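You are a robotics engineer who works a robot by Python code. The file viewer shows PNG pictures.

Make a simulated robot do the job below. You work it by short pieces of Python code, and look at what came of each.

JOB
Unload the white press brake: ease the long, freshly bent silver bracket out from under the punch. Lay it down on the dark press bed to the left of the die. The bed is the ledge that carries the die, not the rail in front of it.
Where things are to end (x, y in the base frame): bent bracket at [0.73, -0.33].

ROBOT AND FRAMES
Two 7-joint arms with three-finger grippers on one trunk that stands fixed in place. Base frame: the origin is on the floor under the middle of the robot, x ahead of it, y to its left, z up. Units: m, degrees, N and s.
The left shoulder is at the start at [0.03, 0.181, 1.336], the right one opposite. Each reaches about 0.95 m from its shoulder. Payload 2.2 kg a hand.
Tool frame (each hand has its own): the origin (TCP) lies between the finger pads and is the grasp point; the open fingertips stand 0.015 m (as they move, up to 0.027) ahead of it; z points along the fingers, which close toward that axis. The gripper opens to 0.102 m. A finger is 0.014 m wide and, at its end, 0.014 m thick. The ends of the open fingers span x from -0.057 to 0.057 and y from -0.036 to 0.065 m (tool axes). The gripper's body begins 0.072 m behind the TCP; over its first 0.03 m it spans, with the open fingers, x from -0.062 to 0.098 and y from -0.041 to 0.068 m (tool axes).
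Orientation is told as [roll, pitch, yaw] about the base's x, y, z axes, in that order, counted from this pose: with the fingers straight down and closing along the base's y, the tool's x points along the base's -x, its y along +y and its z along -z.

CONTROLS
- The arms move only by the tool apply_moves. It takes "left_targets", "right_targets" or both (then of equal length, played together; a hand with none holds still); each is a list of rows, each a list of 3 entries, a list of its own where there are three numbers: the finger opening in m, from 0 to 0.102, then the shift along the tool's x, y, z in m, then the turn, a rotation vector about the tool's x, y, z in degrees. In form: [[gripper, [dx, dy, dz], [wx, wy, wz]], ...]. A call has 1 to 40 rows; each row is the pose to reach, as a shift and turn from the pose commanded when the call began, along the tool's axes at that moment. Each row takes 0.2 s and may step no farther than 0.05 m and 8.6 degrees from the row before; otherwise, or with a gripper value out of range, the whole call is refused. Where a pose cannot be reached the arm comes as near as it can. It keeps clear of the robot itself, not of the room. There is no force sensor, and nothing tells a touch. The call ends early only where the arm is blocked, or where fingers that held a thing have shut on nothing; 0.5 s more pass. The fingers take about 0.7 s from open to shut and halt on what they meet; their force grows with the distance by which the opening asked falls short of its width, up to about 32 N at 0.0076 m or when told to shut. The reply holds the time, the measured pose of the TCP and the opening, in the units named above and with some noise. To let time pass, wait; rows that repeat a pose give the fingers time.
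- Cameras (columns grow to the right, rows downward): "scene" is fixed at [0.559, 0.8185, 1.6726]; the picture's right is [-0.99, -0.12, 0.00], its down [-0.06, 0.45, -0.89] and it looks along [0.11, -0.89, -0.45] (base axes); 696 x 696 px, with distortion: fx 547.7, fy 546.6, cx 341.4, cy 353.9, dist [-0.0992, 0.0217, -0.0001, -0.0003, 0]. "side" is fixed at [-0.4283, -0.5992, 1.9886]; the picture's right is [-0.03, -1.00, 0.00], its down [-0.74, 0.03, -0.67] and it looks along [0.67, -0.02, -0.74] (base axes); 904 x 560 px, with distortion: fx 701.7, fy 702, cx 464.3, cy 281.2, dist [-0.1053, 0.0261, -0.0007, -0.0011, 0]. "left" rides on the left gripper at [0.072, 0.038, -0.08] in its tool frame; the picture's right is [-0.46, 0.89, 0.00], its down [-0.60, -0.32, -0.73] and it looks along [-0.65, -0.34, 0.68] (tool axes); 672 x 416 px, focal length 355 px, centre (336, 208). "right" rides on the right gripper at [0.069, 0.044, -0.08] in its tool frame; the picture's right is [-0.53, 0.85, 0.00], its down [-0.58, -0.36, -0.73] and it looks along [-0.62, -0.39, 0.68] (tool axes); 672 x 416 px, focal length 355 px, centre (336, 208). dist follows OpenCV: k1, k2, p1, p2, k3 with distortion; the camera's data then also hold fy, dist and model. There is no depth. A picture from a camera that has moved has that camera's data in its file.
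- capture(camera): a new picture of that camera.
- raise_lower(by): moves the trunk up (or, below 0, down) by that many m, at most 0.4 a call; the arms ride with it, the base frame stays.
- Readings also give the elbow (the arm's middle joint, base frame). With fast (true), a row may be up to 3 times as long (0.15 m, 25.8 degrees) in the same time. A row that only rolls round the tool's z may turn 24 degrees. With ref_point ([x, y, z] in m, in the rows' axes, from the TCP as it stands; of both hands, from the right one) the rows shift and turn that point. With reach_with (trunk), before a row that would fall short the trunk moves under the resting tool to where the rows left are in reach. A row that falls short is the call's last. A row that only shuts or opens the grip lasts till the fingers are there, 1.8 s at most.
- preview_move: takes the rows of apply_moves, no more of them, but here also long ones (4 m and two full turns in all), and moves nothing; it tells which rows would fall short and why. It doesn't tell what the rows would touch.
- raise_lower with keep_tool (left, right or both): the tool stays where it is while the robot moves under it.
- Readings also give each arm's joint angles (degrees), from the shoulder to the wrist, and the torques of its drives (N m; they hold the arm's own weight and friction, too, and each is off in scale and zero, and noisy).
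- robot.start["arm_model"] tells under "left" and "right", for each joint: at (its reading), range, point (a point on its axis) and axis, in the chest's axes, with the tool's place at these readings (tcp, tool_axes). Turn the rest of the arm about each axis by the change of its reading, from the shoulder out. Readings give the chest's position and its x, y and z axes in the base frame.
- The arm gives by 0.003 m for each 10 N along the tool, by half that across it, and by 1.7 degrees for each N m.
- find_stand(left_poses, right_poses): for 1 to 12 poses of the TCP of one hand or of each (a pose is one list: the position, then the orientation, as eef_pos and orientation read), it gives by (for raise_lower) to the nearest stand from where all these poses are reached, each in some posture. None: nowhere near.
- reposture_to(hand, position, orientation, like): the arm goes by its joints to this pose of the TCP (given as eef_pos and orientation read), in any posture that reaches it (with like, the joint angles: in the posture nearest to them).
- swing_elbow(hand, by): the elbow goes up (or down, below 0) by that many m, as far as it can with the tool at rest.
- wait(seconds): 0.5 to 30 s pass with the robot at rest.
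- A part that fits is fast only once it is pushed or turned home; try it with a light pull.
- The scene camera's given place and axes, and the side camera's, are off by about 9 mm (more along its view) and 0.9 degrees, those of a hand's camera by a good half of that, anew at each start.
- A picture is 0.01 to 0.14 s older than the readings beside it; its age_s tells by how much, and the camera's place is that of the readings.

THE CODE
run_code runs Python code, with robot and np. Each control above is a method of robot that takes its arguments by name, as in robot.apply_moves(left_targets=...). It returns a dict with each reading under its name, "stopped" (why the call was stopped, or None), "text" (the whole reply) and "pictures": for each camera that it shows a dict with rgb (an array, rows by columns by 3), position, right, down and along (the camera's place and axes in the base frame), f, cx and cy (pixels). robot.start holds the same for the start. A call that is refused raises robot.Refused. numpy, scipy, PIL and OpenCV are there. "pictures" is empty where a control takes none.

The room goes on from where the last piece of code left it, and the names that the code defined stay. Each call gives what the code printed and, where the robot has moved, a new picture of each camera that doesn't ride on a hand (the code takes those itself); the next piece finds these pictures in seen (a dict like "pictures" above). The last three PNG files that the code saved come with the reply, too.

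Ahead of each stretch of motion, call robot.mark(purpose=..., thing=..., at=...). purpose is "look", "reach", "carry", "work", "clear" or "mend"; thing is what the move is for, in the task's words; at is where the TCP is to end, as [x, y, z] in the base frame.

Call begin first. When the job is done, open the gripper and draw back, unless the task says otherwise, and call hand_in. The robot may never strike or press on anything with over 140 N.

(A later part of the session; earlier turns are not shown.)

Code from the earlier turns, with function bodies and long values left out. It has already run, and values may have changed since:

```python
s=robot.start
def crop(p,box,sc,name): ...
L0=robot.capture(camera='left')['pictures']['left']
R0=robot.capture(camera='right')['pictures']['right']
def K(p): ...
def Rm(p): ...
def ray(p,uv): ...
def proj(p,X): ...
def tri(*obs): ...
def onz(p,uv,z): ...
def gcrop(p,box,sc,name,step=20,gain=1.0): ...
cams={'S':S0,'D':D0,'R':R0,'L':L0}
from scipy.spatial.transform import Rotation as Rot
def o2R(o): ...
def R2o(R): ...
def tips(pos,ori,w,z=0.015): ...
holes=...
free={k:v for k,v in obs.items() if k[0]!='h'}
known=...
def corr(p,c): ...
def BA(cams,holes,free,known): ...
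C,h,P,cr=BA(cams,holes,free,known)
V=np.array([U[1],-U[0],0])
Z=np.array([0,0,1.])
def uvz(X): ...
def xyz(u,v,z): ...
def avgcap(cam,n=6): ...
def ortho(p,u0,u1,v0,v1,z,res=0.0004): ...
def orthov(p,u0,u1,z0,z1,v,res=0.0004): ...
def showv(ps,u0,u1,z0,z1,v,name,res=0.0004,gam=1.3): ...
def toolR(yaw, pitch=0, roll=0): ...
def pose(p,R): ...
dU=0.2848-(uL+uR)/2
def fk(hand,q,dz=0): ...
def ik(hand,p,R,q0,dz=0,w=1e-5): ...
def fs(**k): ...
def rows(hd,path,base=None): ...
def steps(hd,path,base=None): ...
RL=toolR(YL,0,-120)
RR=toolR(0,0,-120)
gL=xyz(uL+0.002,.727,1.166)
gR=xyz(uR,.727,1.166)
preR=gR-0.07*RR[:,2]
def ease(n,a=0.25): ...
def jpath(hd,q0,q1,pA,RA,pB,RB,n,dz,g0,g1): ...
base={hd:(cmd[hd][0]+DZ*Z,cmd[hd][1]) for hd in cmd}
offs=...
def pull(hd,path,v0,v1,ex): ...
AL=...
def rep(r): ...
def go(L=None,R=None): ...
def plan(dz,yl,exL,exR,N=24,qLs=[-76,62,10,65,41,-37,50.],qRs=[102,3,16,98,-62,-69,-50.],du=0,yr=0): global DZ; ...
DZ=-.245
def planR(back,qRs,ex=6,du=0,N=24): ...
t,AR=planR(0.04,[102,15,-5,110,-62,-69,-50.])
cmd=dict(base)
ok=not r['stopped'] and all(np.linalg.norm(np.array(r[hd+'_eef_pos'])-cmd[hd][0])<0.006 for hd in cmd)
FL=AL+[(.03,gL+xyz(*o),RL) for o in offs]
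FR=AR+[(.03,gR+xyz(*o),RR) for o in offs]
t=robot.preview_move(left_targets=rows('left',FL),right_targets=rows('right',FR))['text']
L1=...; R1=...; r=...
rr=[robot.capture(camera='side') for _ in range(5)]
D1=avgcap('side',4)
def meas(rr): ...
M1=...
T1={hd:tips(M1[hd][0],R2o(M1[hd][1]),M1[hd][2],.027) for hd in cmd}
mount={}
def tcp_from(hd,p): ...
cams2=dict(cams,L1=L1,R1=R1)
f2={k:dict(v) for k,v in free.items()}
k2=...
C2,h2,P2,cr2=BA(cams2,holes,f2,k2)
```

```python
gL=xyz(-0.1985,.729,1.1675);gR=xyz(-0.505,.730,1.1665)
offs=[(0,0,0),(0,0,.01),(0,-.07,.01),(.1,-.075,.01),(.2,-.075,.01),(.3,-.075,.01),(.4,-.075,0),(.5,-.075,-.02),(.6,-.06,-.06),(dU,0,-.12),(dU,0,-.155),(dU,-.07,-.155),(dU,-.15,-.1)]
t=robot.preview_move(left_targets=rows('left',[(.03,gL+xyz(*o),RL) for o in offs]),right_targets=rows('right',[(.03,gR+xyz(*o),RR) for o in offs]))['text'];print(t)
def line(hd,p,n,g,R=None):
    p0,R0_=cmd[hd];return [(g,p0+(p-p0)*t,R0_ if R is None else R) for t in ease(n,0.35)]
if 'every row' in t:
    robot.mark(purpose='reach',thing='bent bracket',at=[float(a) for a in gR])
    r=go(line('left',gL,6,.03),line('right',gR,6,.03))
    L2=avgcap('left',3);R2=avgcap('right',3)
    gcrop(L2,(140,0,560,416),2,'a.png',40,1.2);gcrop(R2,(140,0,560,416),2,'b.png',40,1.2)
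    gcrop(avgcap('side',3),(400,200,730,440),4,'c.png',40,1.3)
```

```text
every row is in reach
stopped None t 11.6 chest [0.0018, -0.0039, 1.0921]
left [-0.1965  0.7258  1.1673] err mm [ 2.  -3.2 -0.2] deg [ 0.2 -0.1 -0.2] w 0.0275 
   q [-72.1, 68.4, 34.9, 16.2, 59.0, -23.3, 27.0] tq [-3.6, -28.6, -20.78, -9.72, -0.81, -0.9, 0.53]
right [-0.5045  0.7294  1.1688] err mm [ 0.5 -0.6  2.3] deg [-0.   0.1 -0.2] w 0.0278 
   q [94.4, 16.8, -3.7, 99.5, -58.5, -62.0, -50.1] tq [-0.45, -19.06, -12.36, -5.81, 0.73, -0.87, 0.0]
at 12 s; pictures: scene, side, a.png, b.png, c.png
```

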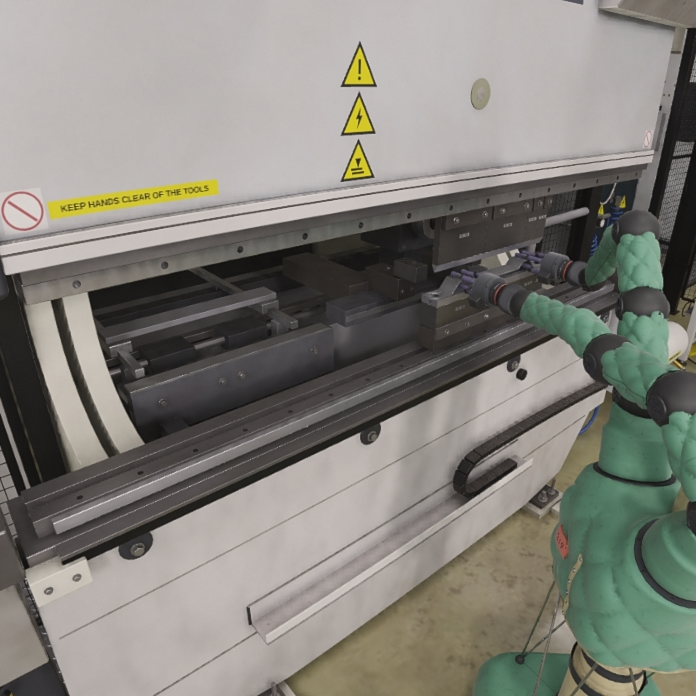

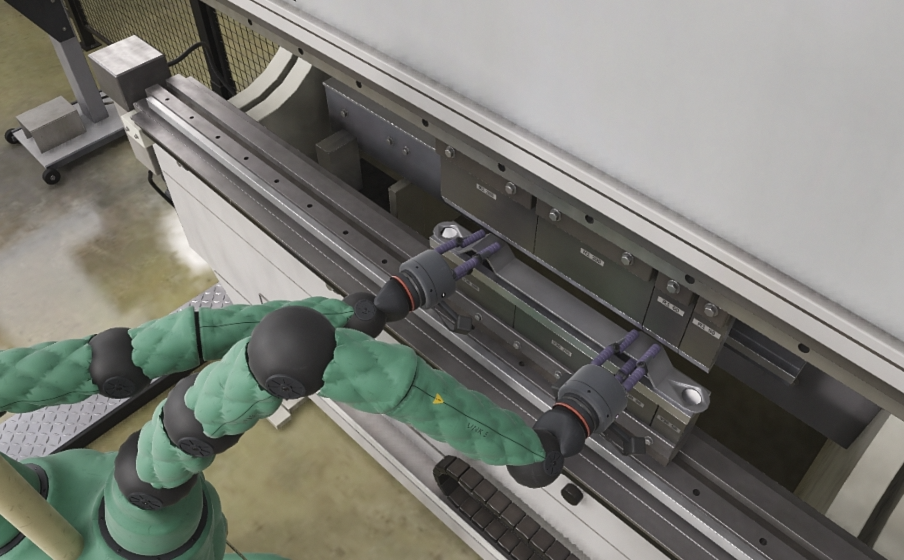

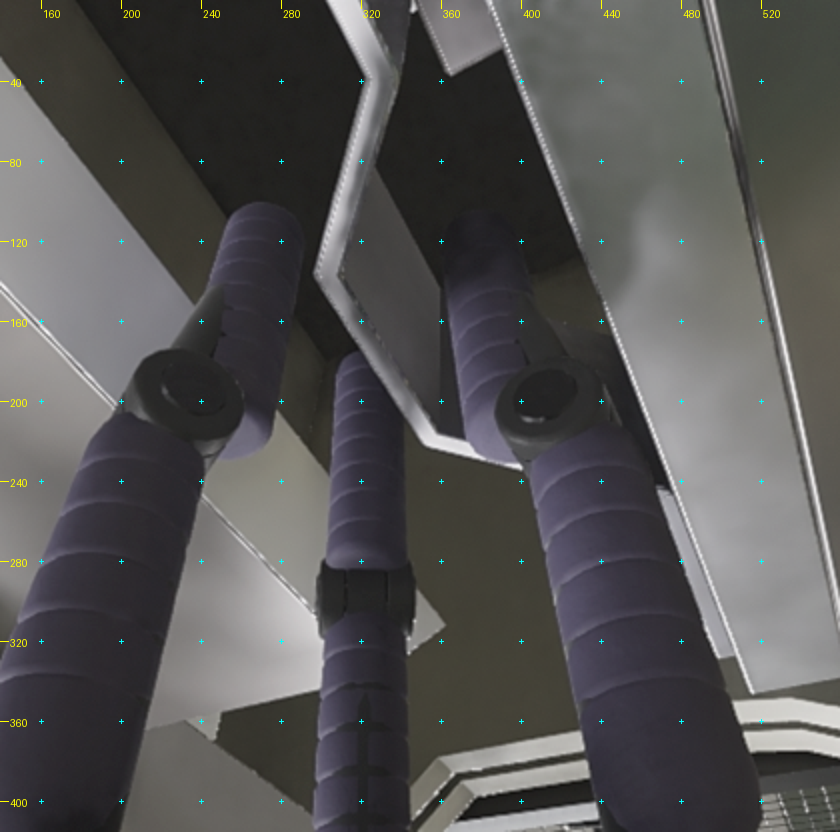

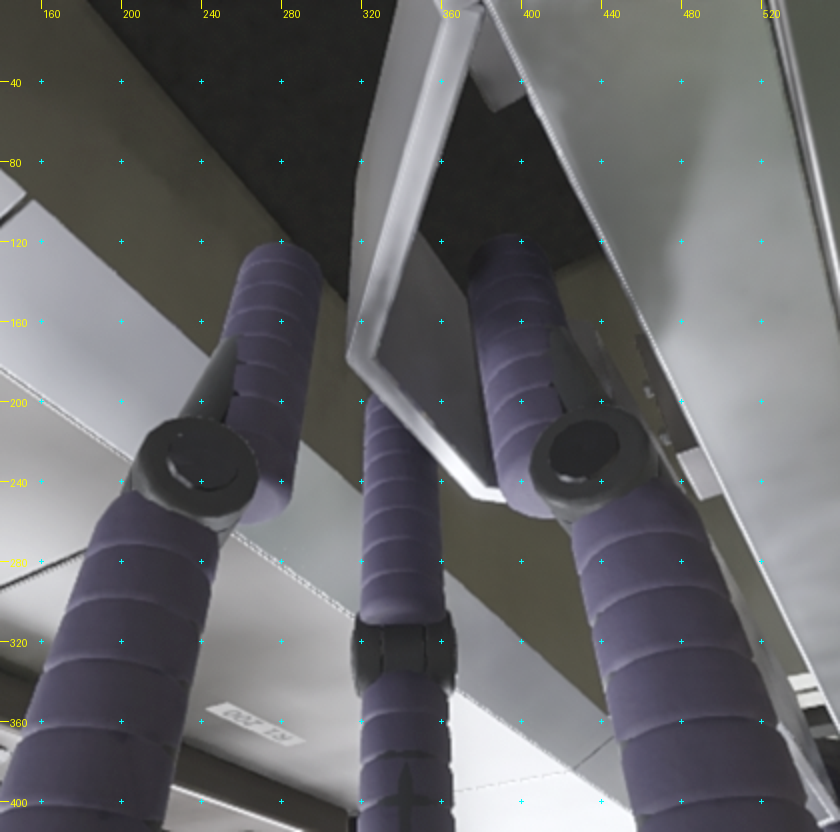

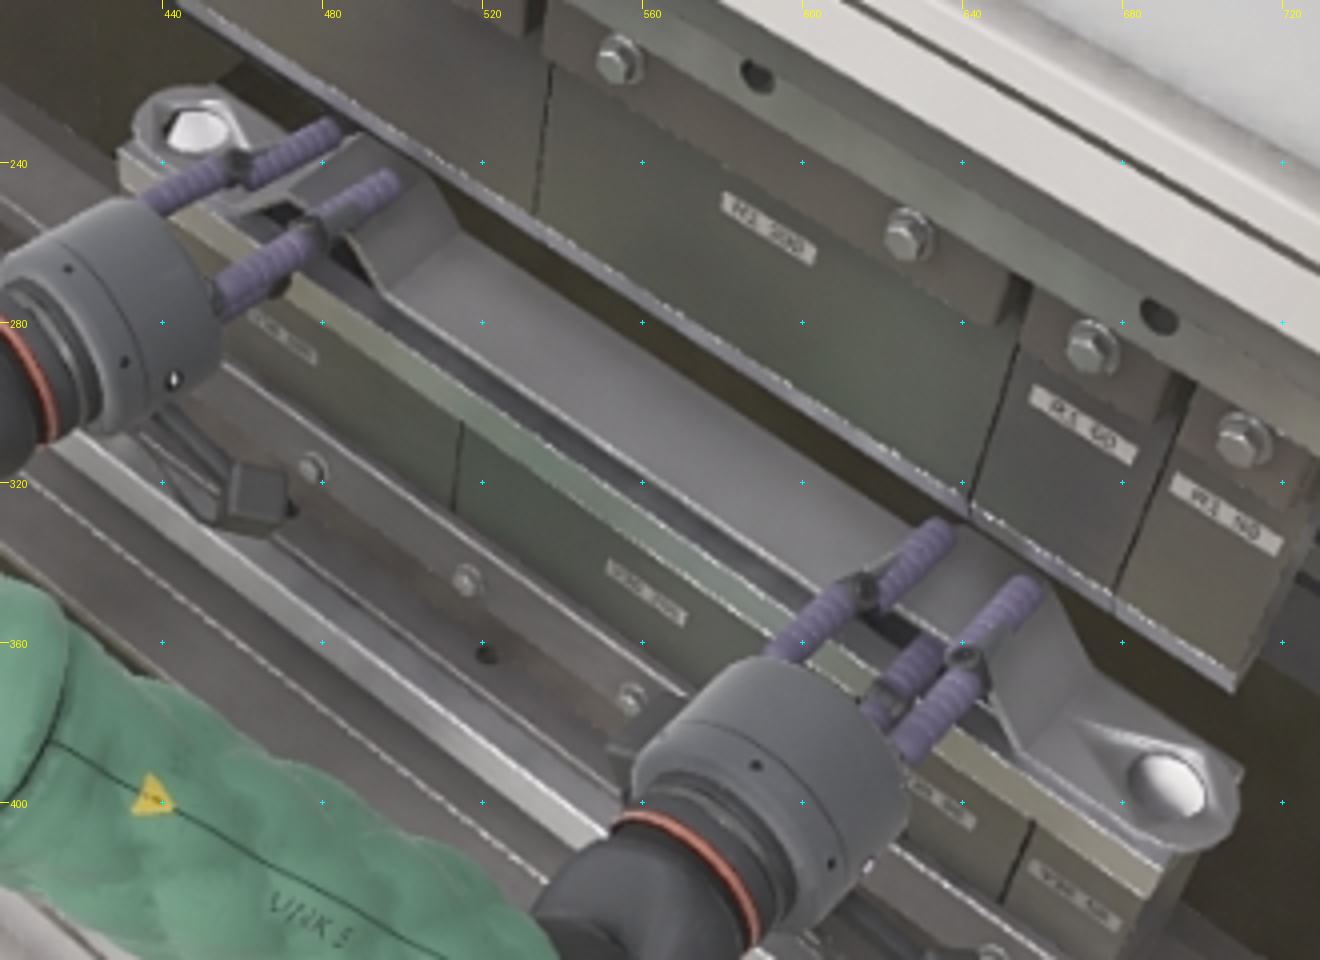

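```python
r=go([(0,gL,RL)],[(0,gR,RR)])
if not r['stopped'] and min(r['left_gripper_width'],r['right_gripper_width'])>0.004:
    robot.mark(purpose='carry',thing='bent bracket',at=[float(a) for a in gR+xyz(dU,0,-.153)])
    r=go(line('left',gL+.008*Z,3,0),line('right',gR+.008*Z,3,0))
L3=avgcap('left',3);R3=avgcap('right',3)
gcrop(L3,(140,0,560,416),2,'a.png',40,1.2);gcrop(R3,(140,0,560,416),2,'b.png',40,1.2)
gcrop(avgcap('side',3),(400,200,730,440),4,'c.png',40,1.3)
```

```text
stopped None t 13.4 chest [0.0015, -0.0059, 1.0935]
left [-0.1968  0.7256  1.1672] err mm [ 1.7 -3.4 -0.3] deg [ 0.5 -0.  -0.1] w 0.0072 
   q [-72.2, 67.9, 35.0, 16.7, 59.3, -23.4, 26.8] tq [-5.37, -32.71, -23.52, -11.74, -1.07, -1.13, 0.48]
right [-0.5047  0.7294  1.169 ] err mm [ 0.3 -0.6  2.5] deg [ 0.6  0.  -0.2] w 0.0074 
   q [94.5, 16.5, -3.7, 99.6, -58.9, -61.8, -49.9] tq [-1.26, -22.84, -14.01, -6.93, 1.0, -1.71, 0.07]
stopped None t 14.5 chest [0.0015, -0.006, 1.0936]
left [-0.198   0.7264  1.1772] err mm [ 0.5 -2.6  1.7] deg [ 0.5 -0.1 -0.2] w 0.0072 
   q [-72.2, 67.6, 33.8, 17.7, 60.2, -23.1, 25.8] tq [-6.14, -31.9, -23.58, -11.47, -1.14, -0.86, 0.46]
right [-0.5058  0.7294  1.1776] err mm [-0.8 -0.6  3.1] deg [ 0.5 -0.1 -0.4] w 0.0074 
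   q [94.5, 15.8, -4.0, 99.7, -59.2, -61.2, -49.0] tq [-1.89, -21.98, -14.47, -6.93, 0.81, -1.85, 0.07]
at 14 s; pictures: scene, side, a.png, b.png, c.png
```

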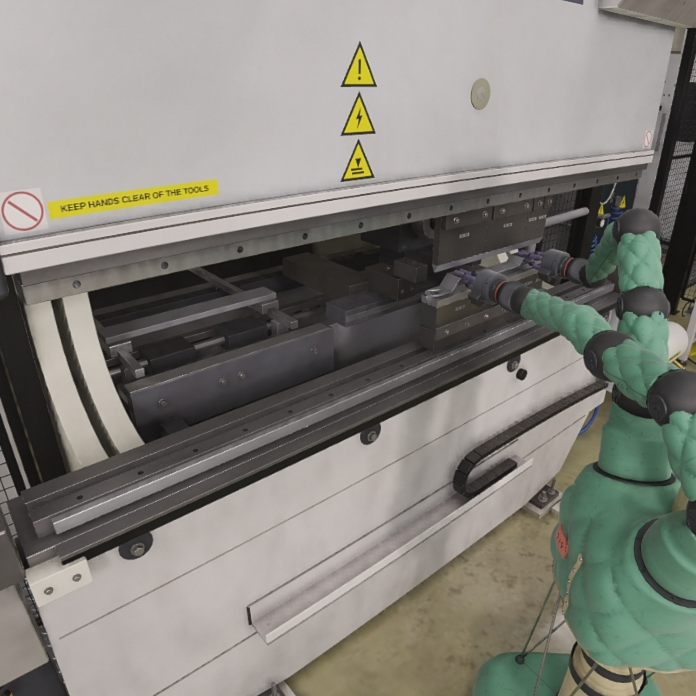

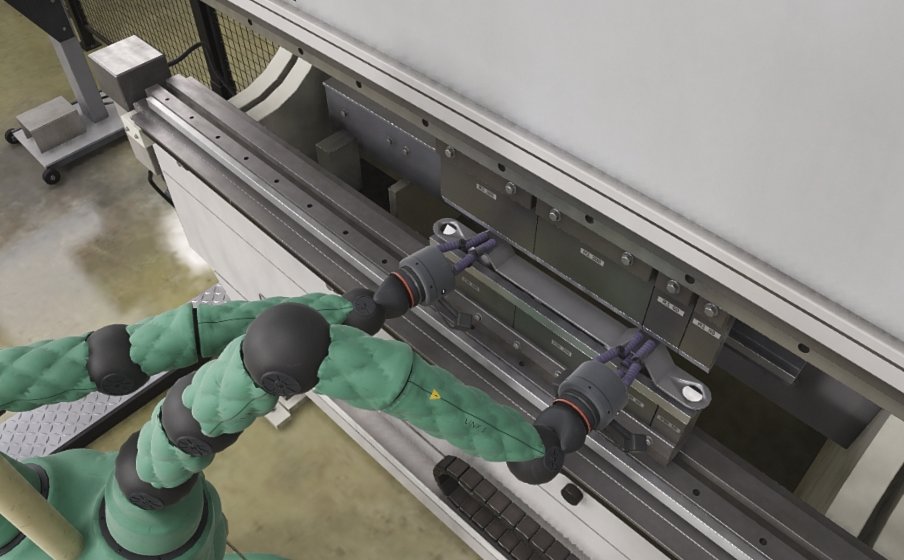

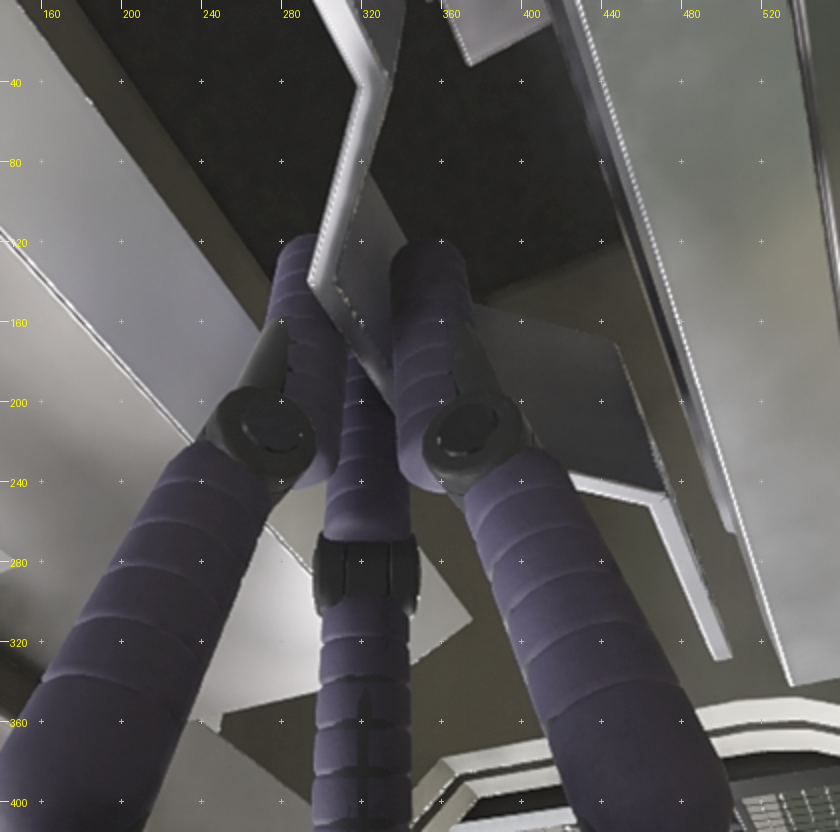

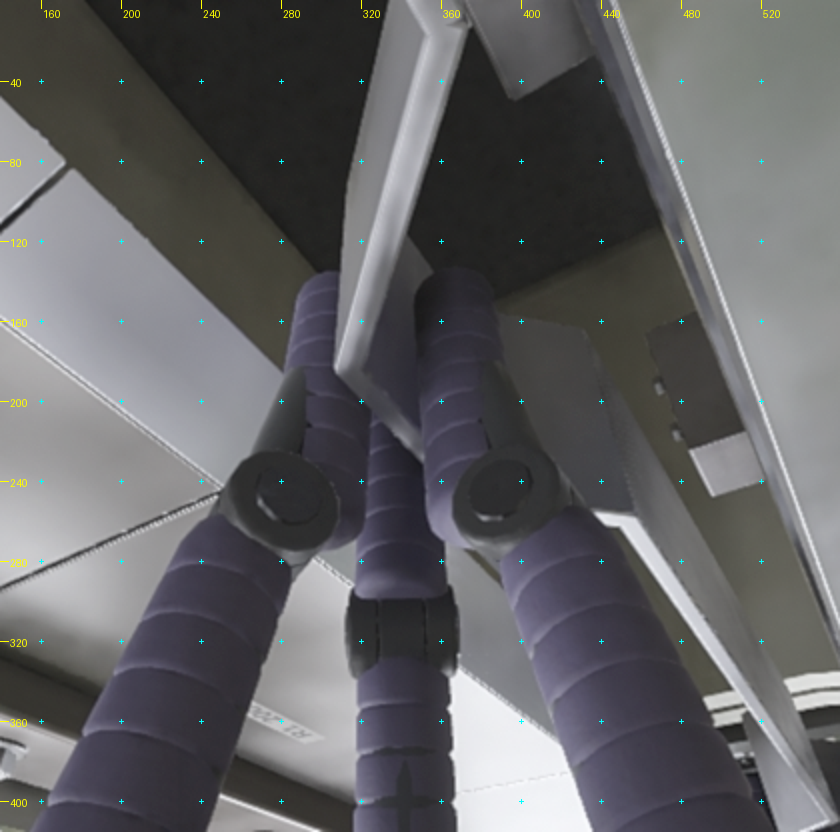

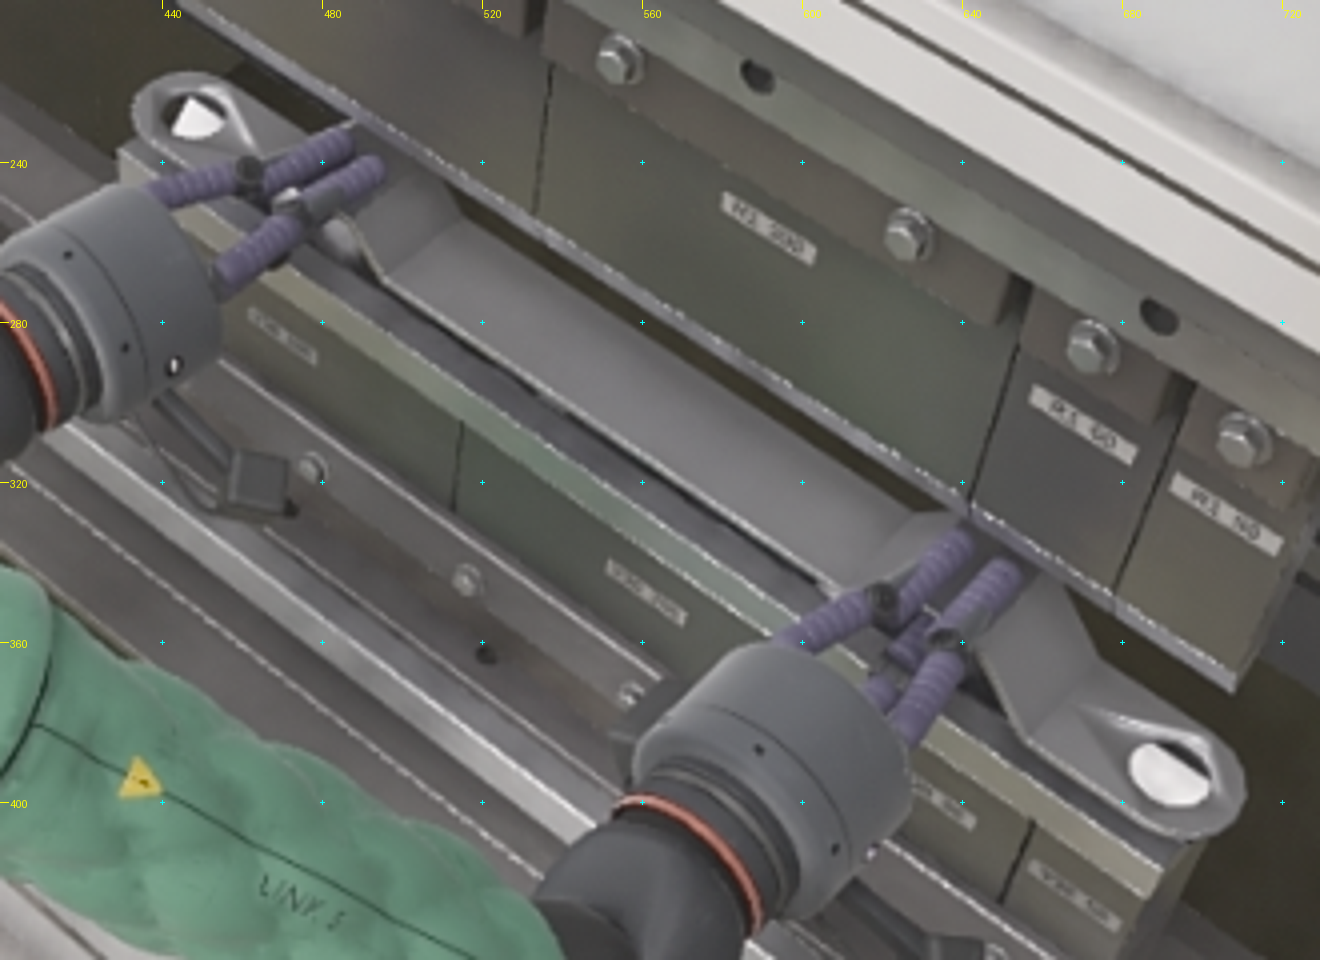

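```python
from scipy.interpolate import PchipInterpolator
def spl(way,n,a=0.25):
    way=np.array(way,float);d=np.r_[0,np.cumsum(np.linalg.norm(np.diff(way,axis=0),axis=1))]
    return PchipInterpolator(d/d[-1],way)(ease(n,a))
O=spl([(0,0,.008),(0.008,-.04,.008),(0.08,-.072,.008),(0.25,-.075,.006),(0.42,-.075,-.006),(0.56,-.068,-.035),(0.625,-.03,-.085),(dU,-.002,-.128)],34,0.3)
CL=[(0,gL+xyz(*o),RL) for o in O];CR=[(0,gR+xyz(*o),RR) for o in O]
print(steps('left',CL))
ex=[(dU,0,-.155),(dU,-.07,-.15)]
t=robot.preview_move(left_targets=rows('left',CL+[(0,gL+xyz(*o),RL) for o in ex]),right_targets=rows('right',CR+[(0,gR+xyz(*o),RR) for o in ex]))['text'];print(t)
if 'every row' in t:
    r=go(CL,CR)
    L4=avgcap('left',3);R4=avgcap('right',3);D4=avgcap('side',3);S4=avgcap('scene',3)
    gcrop(L4,(0,0,672,416),2,'a.png',40,1.2);gcrop(R4,(0,0,672,416),2,'b.png',40,1.2)
    gcrop(S4,(200,300,500,480),4,'c.png',20,1.4)
```

```text
(np.float64(0.03271185719764626), np.float64(0.0))
every row is in reach
stopped None t 21.8 chest [0.0057, -0.0021, 1.0923]
left [0.4413 0.7234 1.0409] err mm [ 2.2 -3.6  1.4] deg [ 0.5 -0.  -0.2] w 0.0072 
   q [-14.5, 65.5, 29.8, 23.7, -77.5, -36.3, 140.4] tq [-13.2, -30.17, -20.98, -10.19, 0.8, -2.34, 0.46]
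right [0.1338 0.7258 1.042 ] err mm [ 1.2 -2.2  3.5] deg [ 0.3 -0.2 -0.1] w 0.0074 
   q [11.9, 18.9, 30.3, 103.3, 30.9, -80.4, -118.6] tq [-7.44, -17.36, -12.74, -4.99, -1.42, -1.54, 0.06]
at 22 s; pictures: scene, side, a.png, b.png, c.png
```

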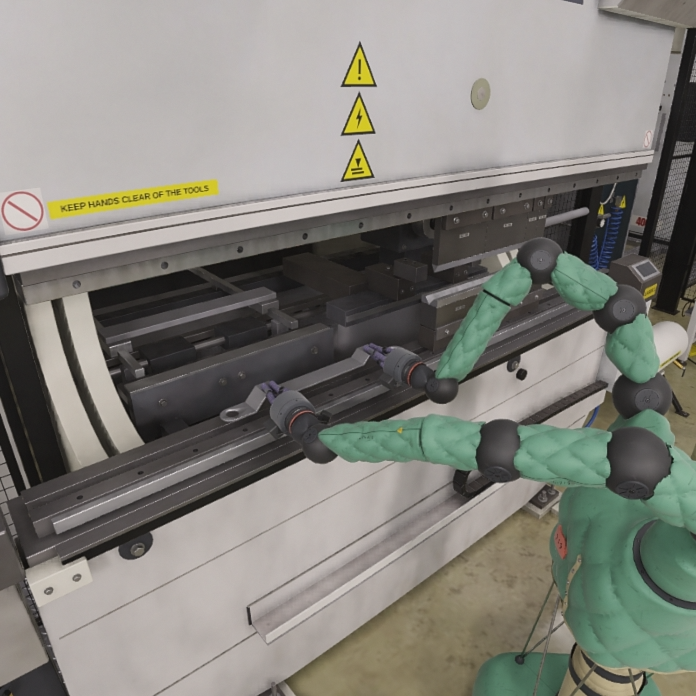

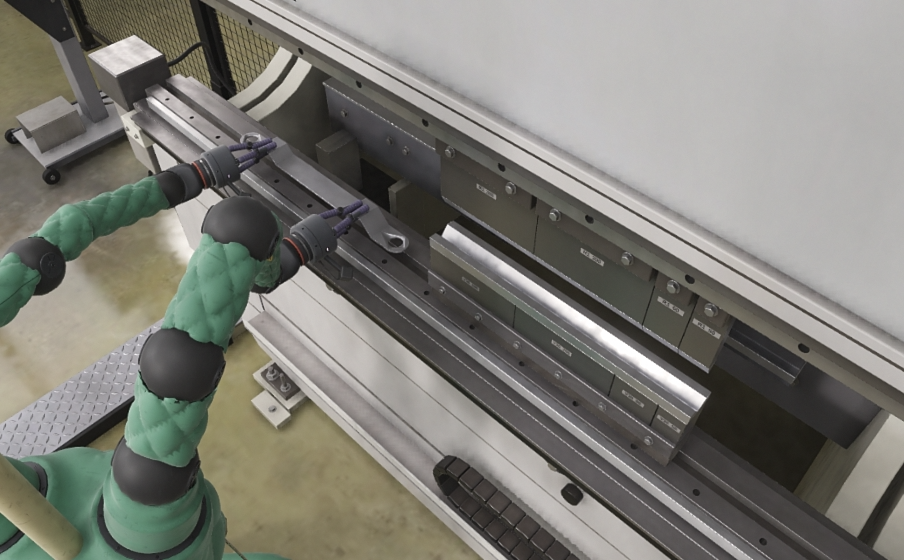

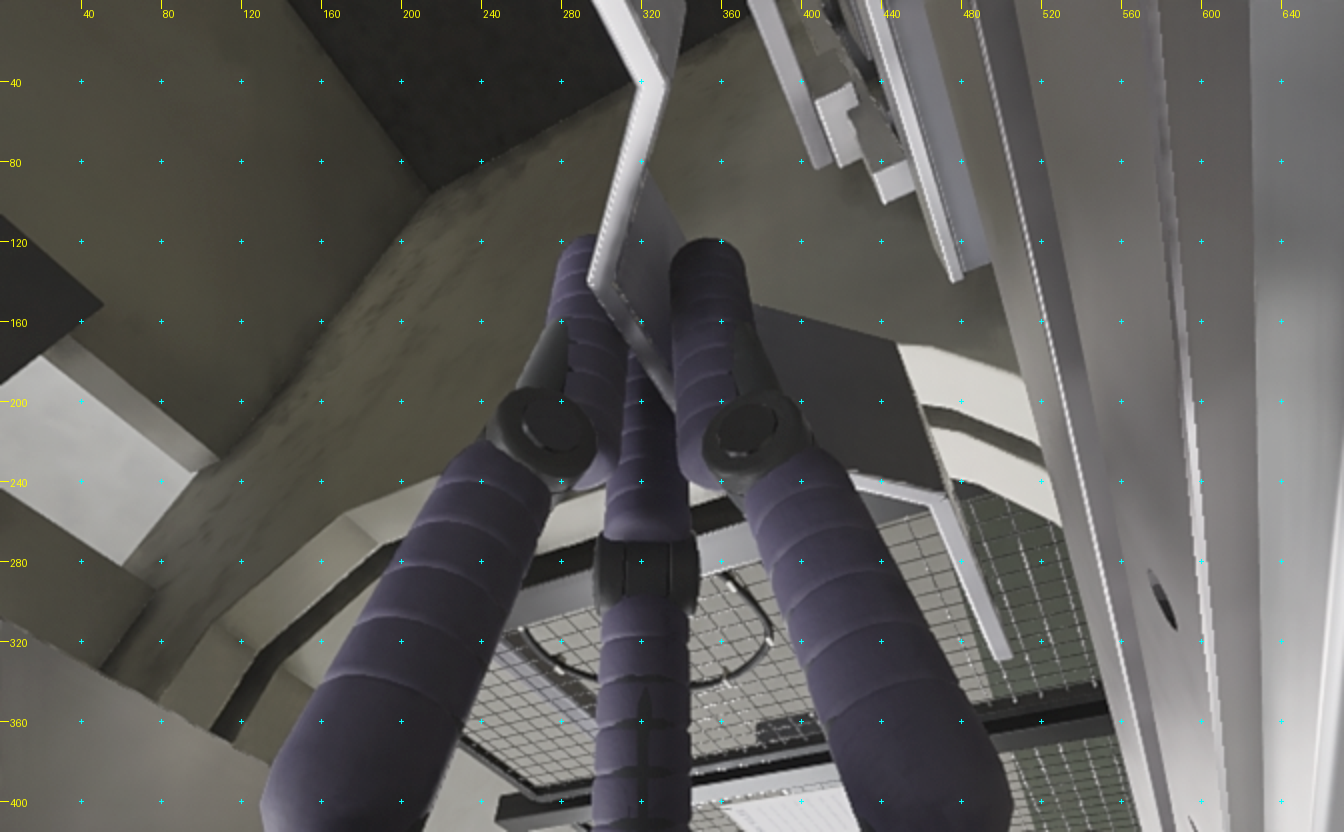

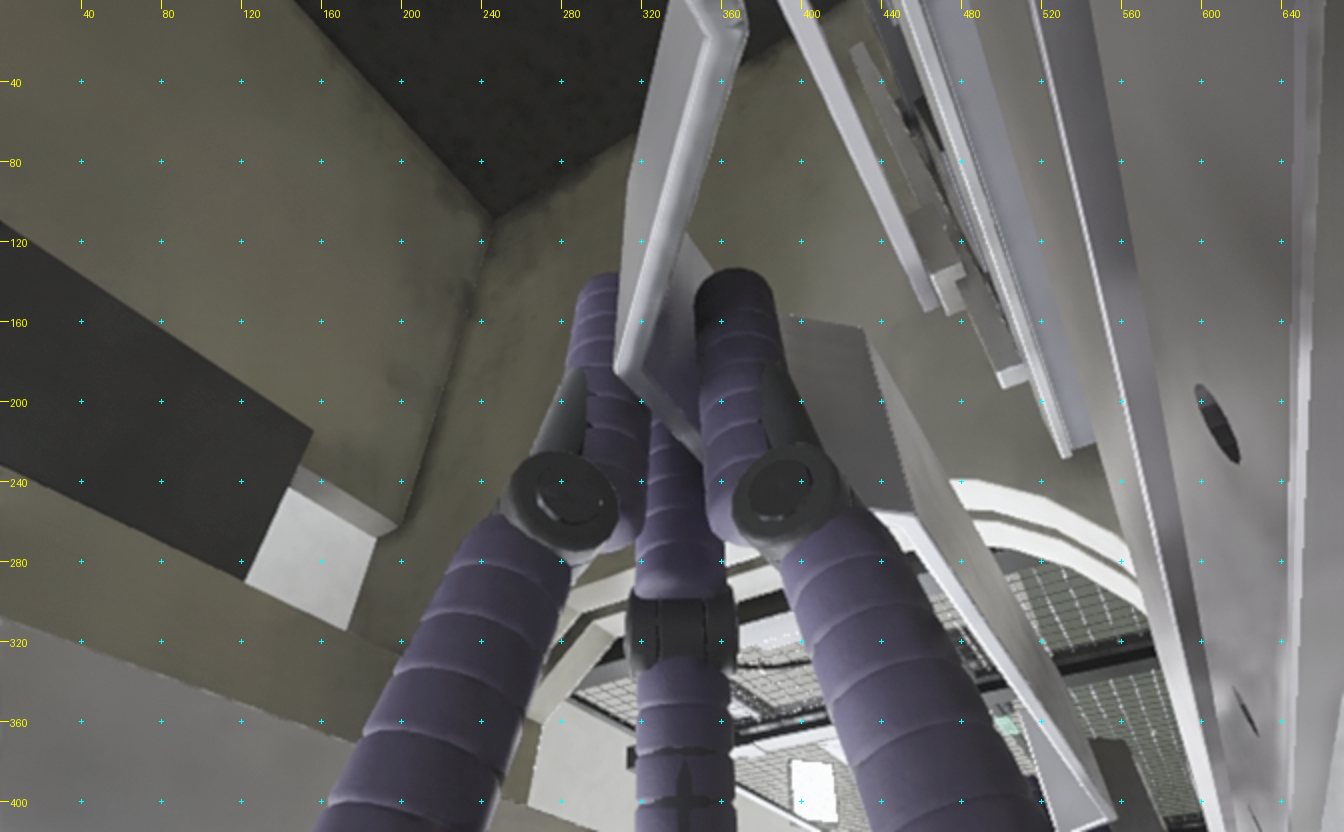

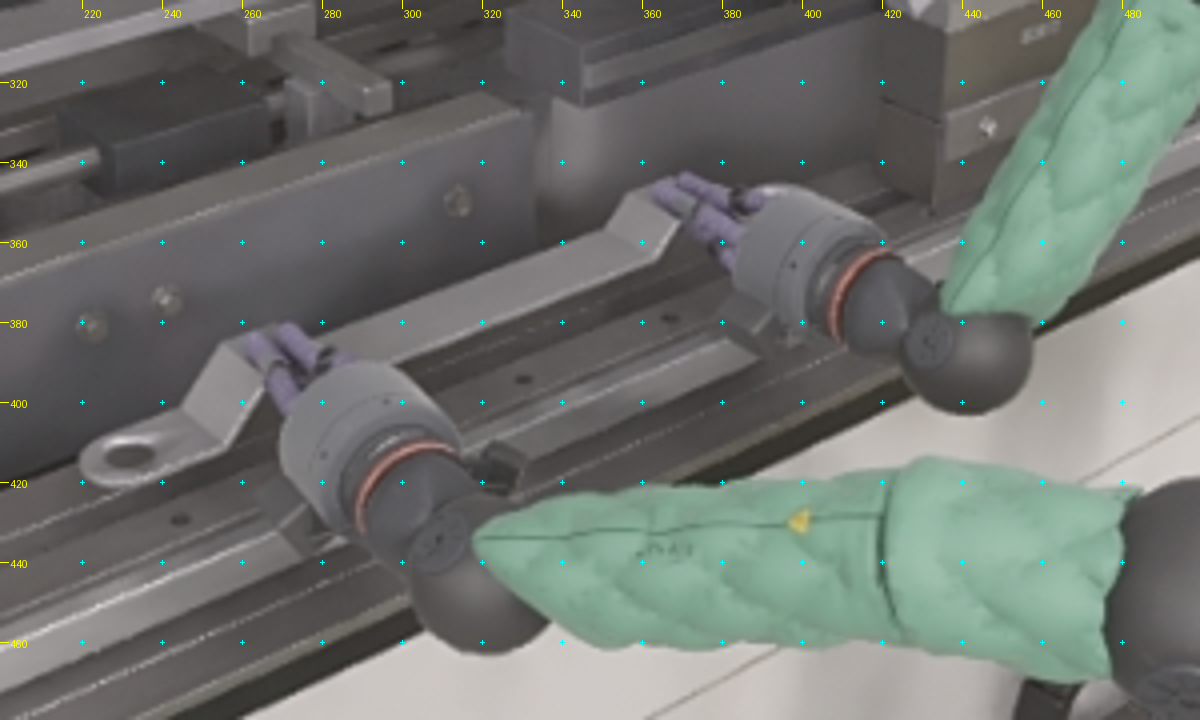

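```python
def onv(p,uv,v):
    o,d=ray(p,uv);return uvz(o+d*(v-o@V)/(d@V))
l4=corr(L4,cr2['L']);r4=corr(R4,cr2['R'])
print('h5',onv(l4,(580.5,298.5),.715),'h3',onv(r4,(608,211),.715),'h4',onv(r4,(621.5,354.5),.715))
print('L foot underside',onv(l4,(473,247),.7215),'mid underside',onv(l4,(334,41),.7215),onv(r4,(458,256),.7215),onv(r4,(556,409),.7215))
print(uvz(l4['position']),uvz(r4['position']))
print('foot front corner S', onv(C2['S'],(255.5,411),.7215))
```

```text
h5 [0.522  0.715  0.9752] h3 [0.1631 0.715  0.9735] h4 [0.2835 0.715  0.9737]
L foot underside [0.486  0.7215 1.0039] mid underside [0.4031 0.7215 1.016 ] [0.1713 0.7215 1.0156] [0.4042 0.7215 1.0165]
[0.3846 0.6313 1.001 ] [0.0647 0.6512 0.9983]
foot front corner S [0.4866 0.7215 1.0071]
at 22 s; pictures: none, as the robot has not moved
```

```python
pL=cmd['left'][0]+xyz(-.001,.002,-.0295);pR=cmd['right'][0]+xyz(-.001,.002,-.030)
robot.mark(purpose='carry',thing='bent bracket',at=[float(a) for a in pR])
r=go(line('left',pL,6,0),line('right',pR,6,0))
L5=avgcap('left',3);R5=avgcap('right',3);S5=avgcap('scene',3)
gcrop(L5,(200,0,672,416),2,'a.png',40,1.2);gcrop(R5,(200,0,672,416),2,'b.png',40,1.2)
gcrop(S5,(200,300,500,480),4,'c.png',20,1.4)
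```

```text
stopped None t 24.1 chest [0.0053, -0.0021, 1.0925]
left [0.4387 0.7254 1.0128] err mm [ 0.6 -3.6  2.8] deg [ 0.4  0.1 -0.2] w 0.0072 
   q [-14.0, 69.4, 30.4, 19.8, -77.0, -36.9, 139.4] tq [-10.2, -28.84, -19.51, -9.21, 1.0, -1.34, 0.54]
right [0.1321 0.7282 1.012 ] err mm [ 0.5 -1.8  3.5] deg [ 0.3 -0.1  0.1] w 0.0074 
   q [13.8, 22.4, 31.7, 101.3, 28.6, -82.5, -116.2] tq [-5.82, -18.07, -12.05, -4.55, -0.9, -1.8, 0.03]
at 24 s; pictures: scene, side, a.png, b.png, c.png
```

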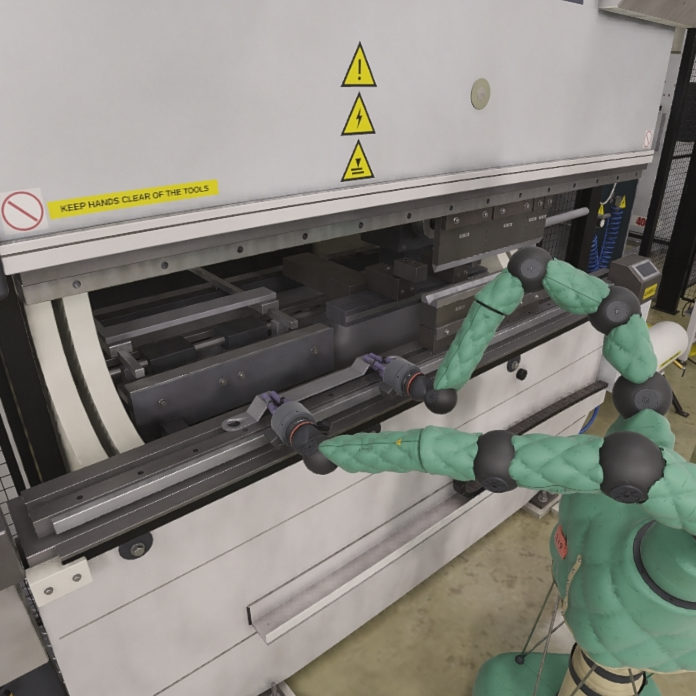

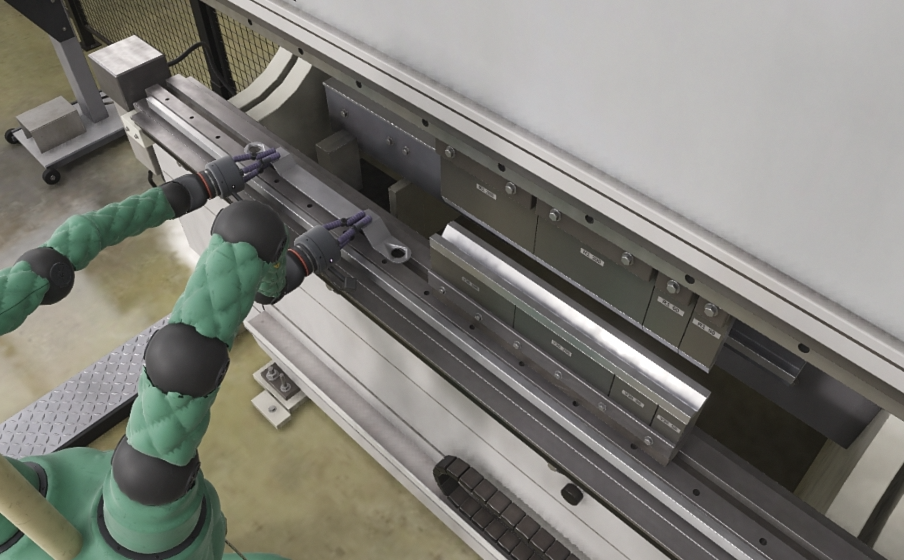

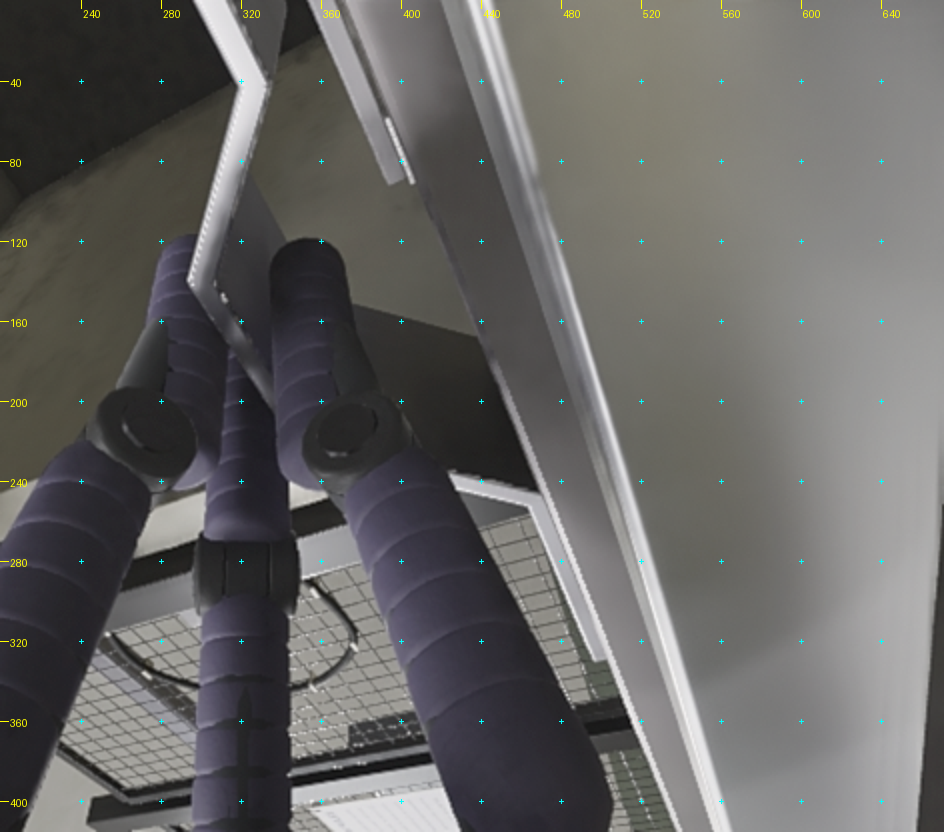

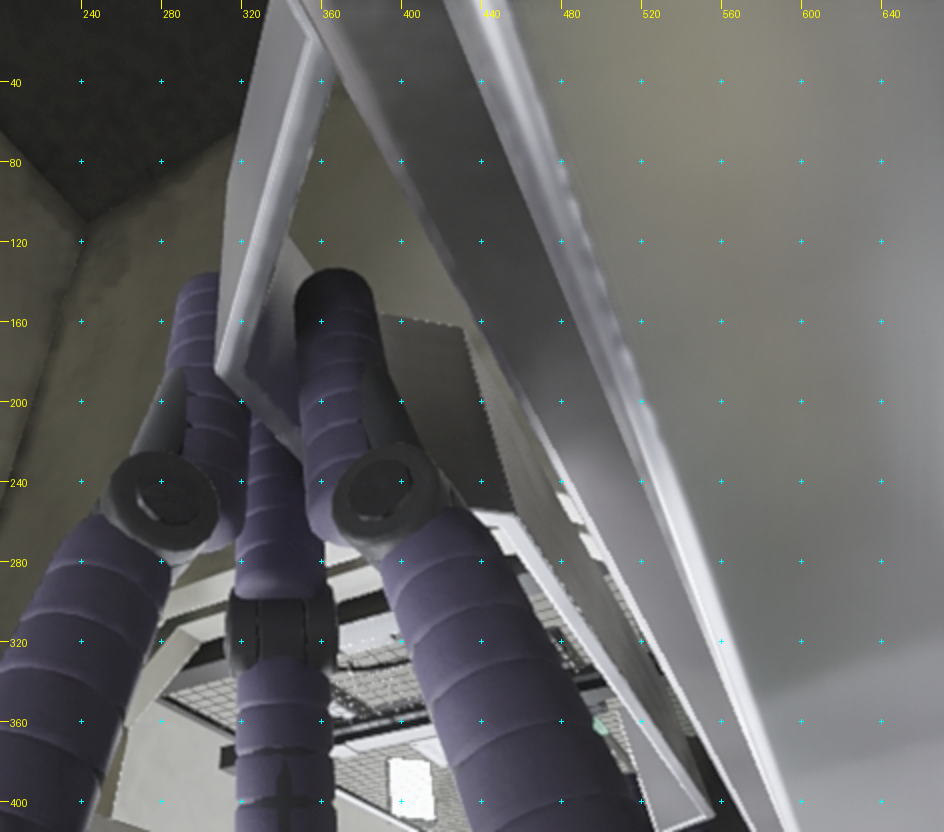

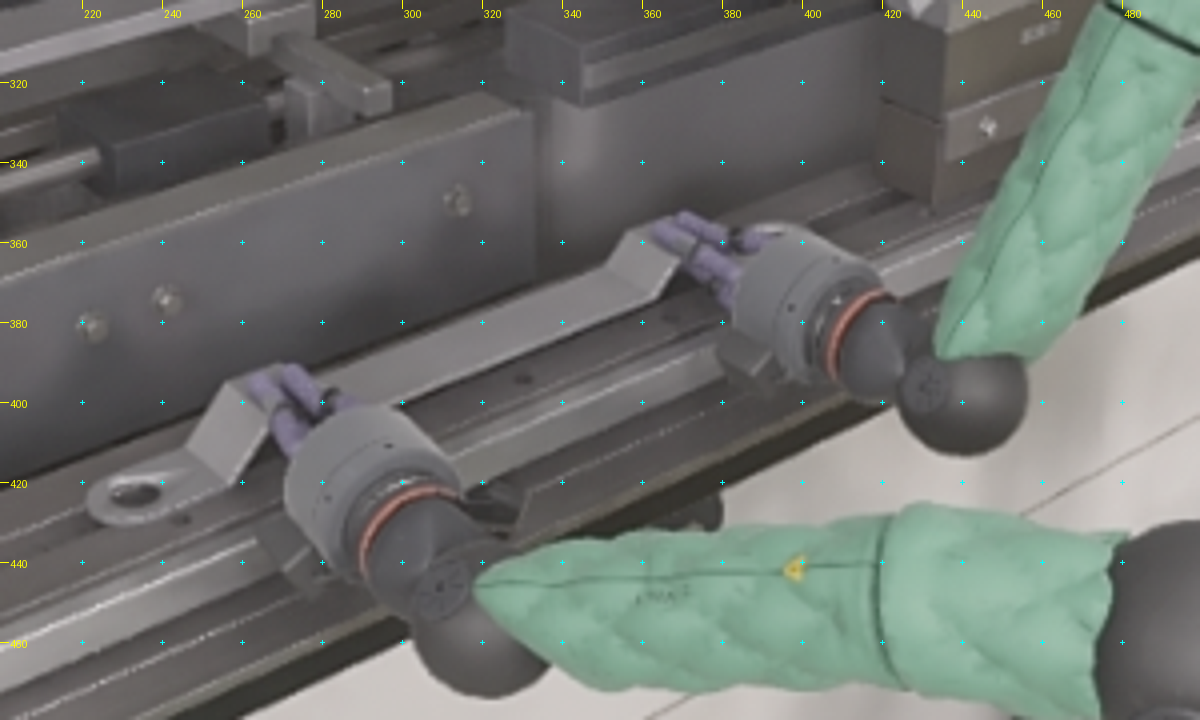

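```python
eR=pR-0.17*RR[:,2]+0.07*Z
robot.mark(purpose='clear',thing='bent bracket',at=[float(a) for a in eR])
r=go([(.016,pL,RL),(.026,pL,RL),(.026,pL+.001*Z,RL)],[(.016,pR,RR),(.026,pR,RR),(.026,pR+.0015*Z,RR)])
L6=avgcap('left',3);R6=avgcap('right',3)
gcrop(L6,(200,0,672,416),2,'a.png',40,1.2);gcrop(R6,(200,0,672,416),2,'b.png',40,1.2)
```

```text
stopped None t 26.4 chest [0.0036, -0.0019, 1.0932]
left [0.4402 0.7262 1.0123] err mm [ 2.1 -2.8  1.3] deg [ 0.1 -0.2 -0.2] w 0.0238 
   q [-14.0, 69.7, 30.3, 19.6, -76.6, -37.0, 139.4] tq [-10.4, -28.33, -18.21, -8.28, 0.8, -1.24, 0.45]
right [0.1316 0.729  1.0125] err mm [ 0.  -1.   2.5] deg [ 0.3 -0.1  0.1] w 0.0239 
   q [13.9, 22.4, 31.7, 101.2, 28.6, -82.3, -116.2] tq [-5.38, -16.3, -10.97, -3.28, -0.55, -1.08, 0.04]
at 26 s; pictures: scene, side, a.png, b.png
```

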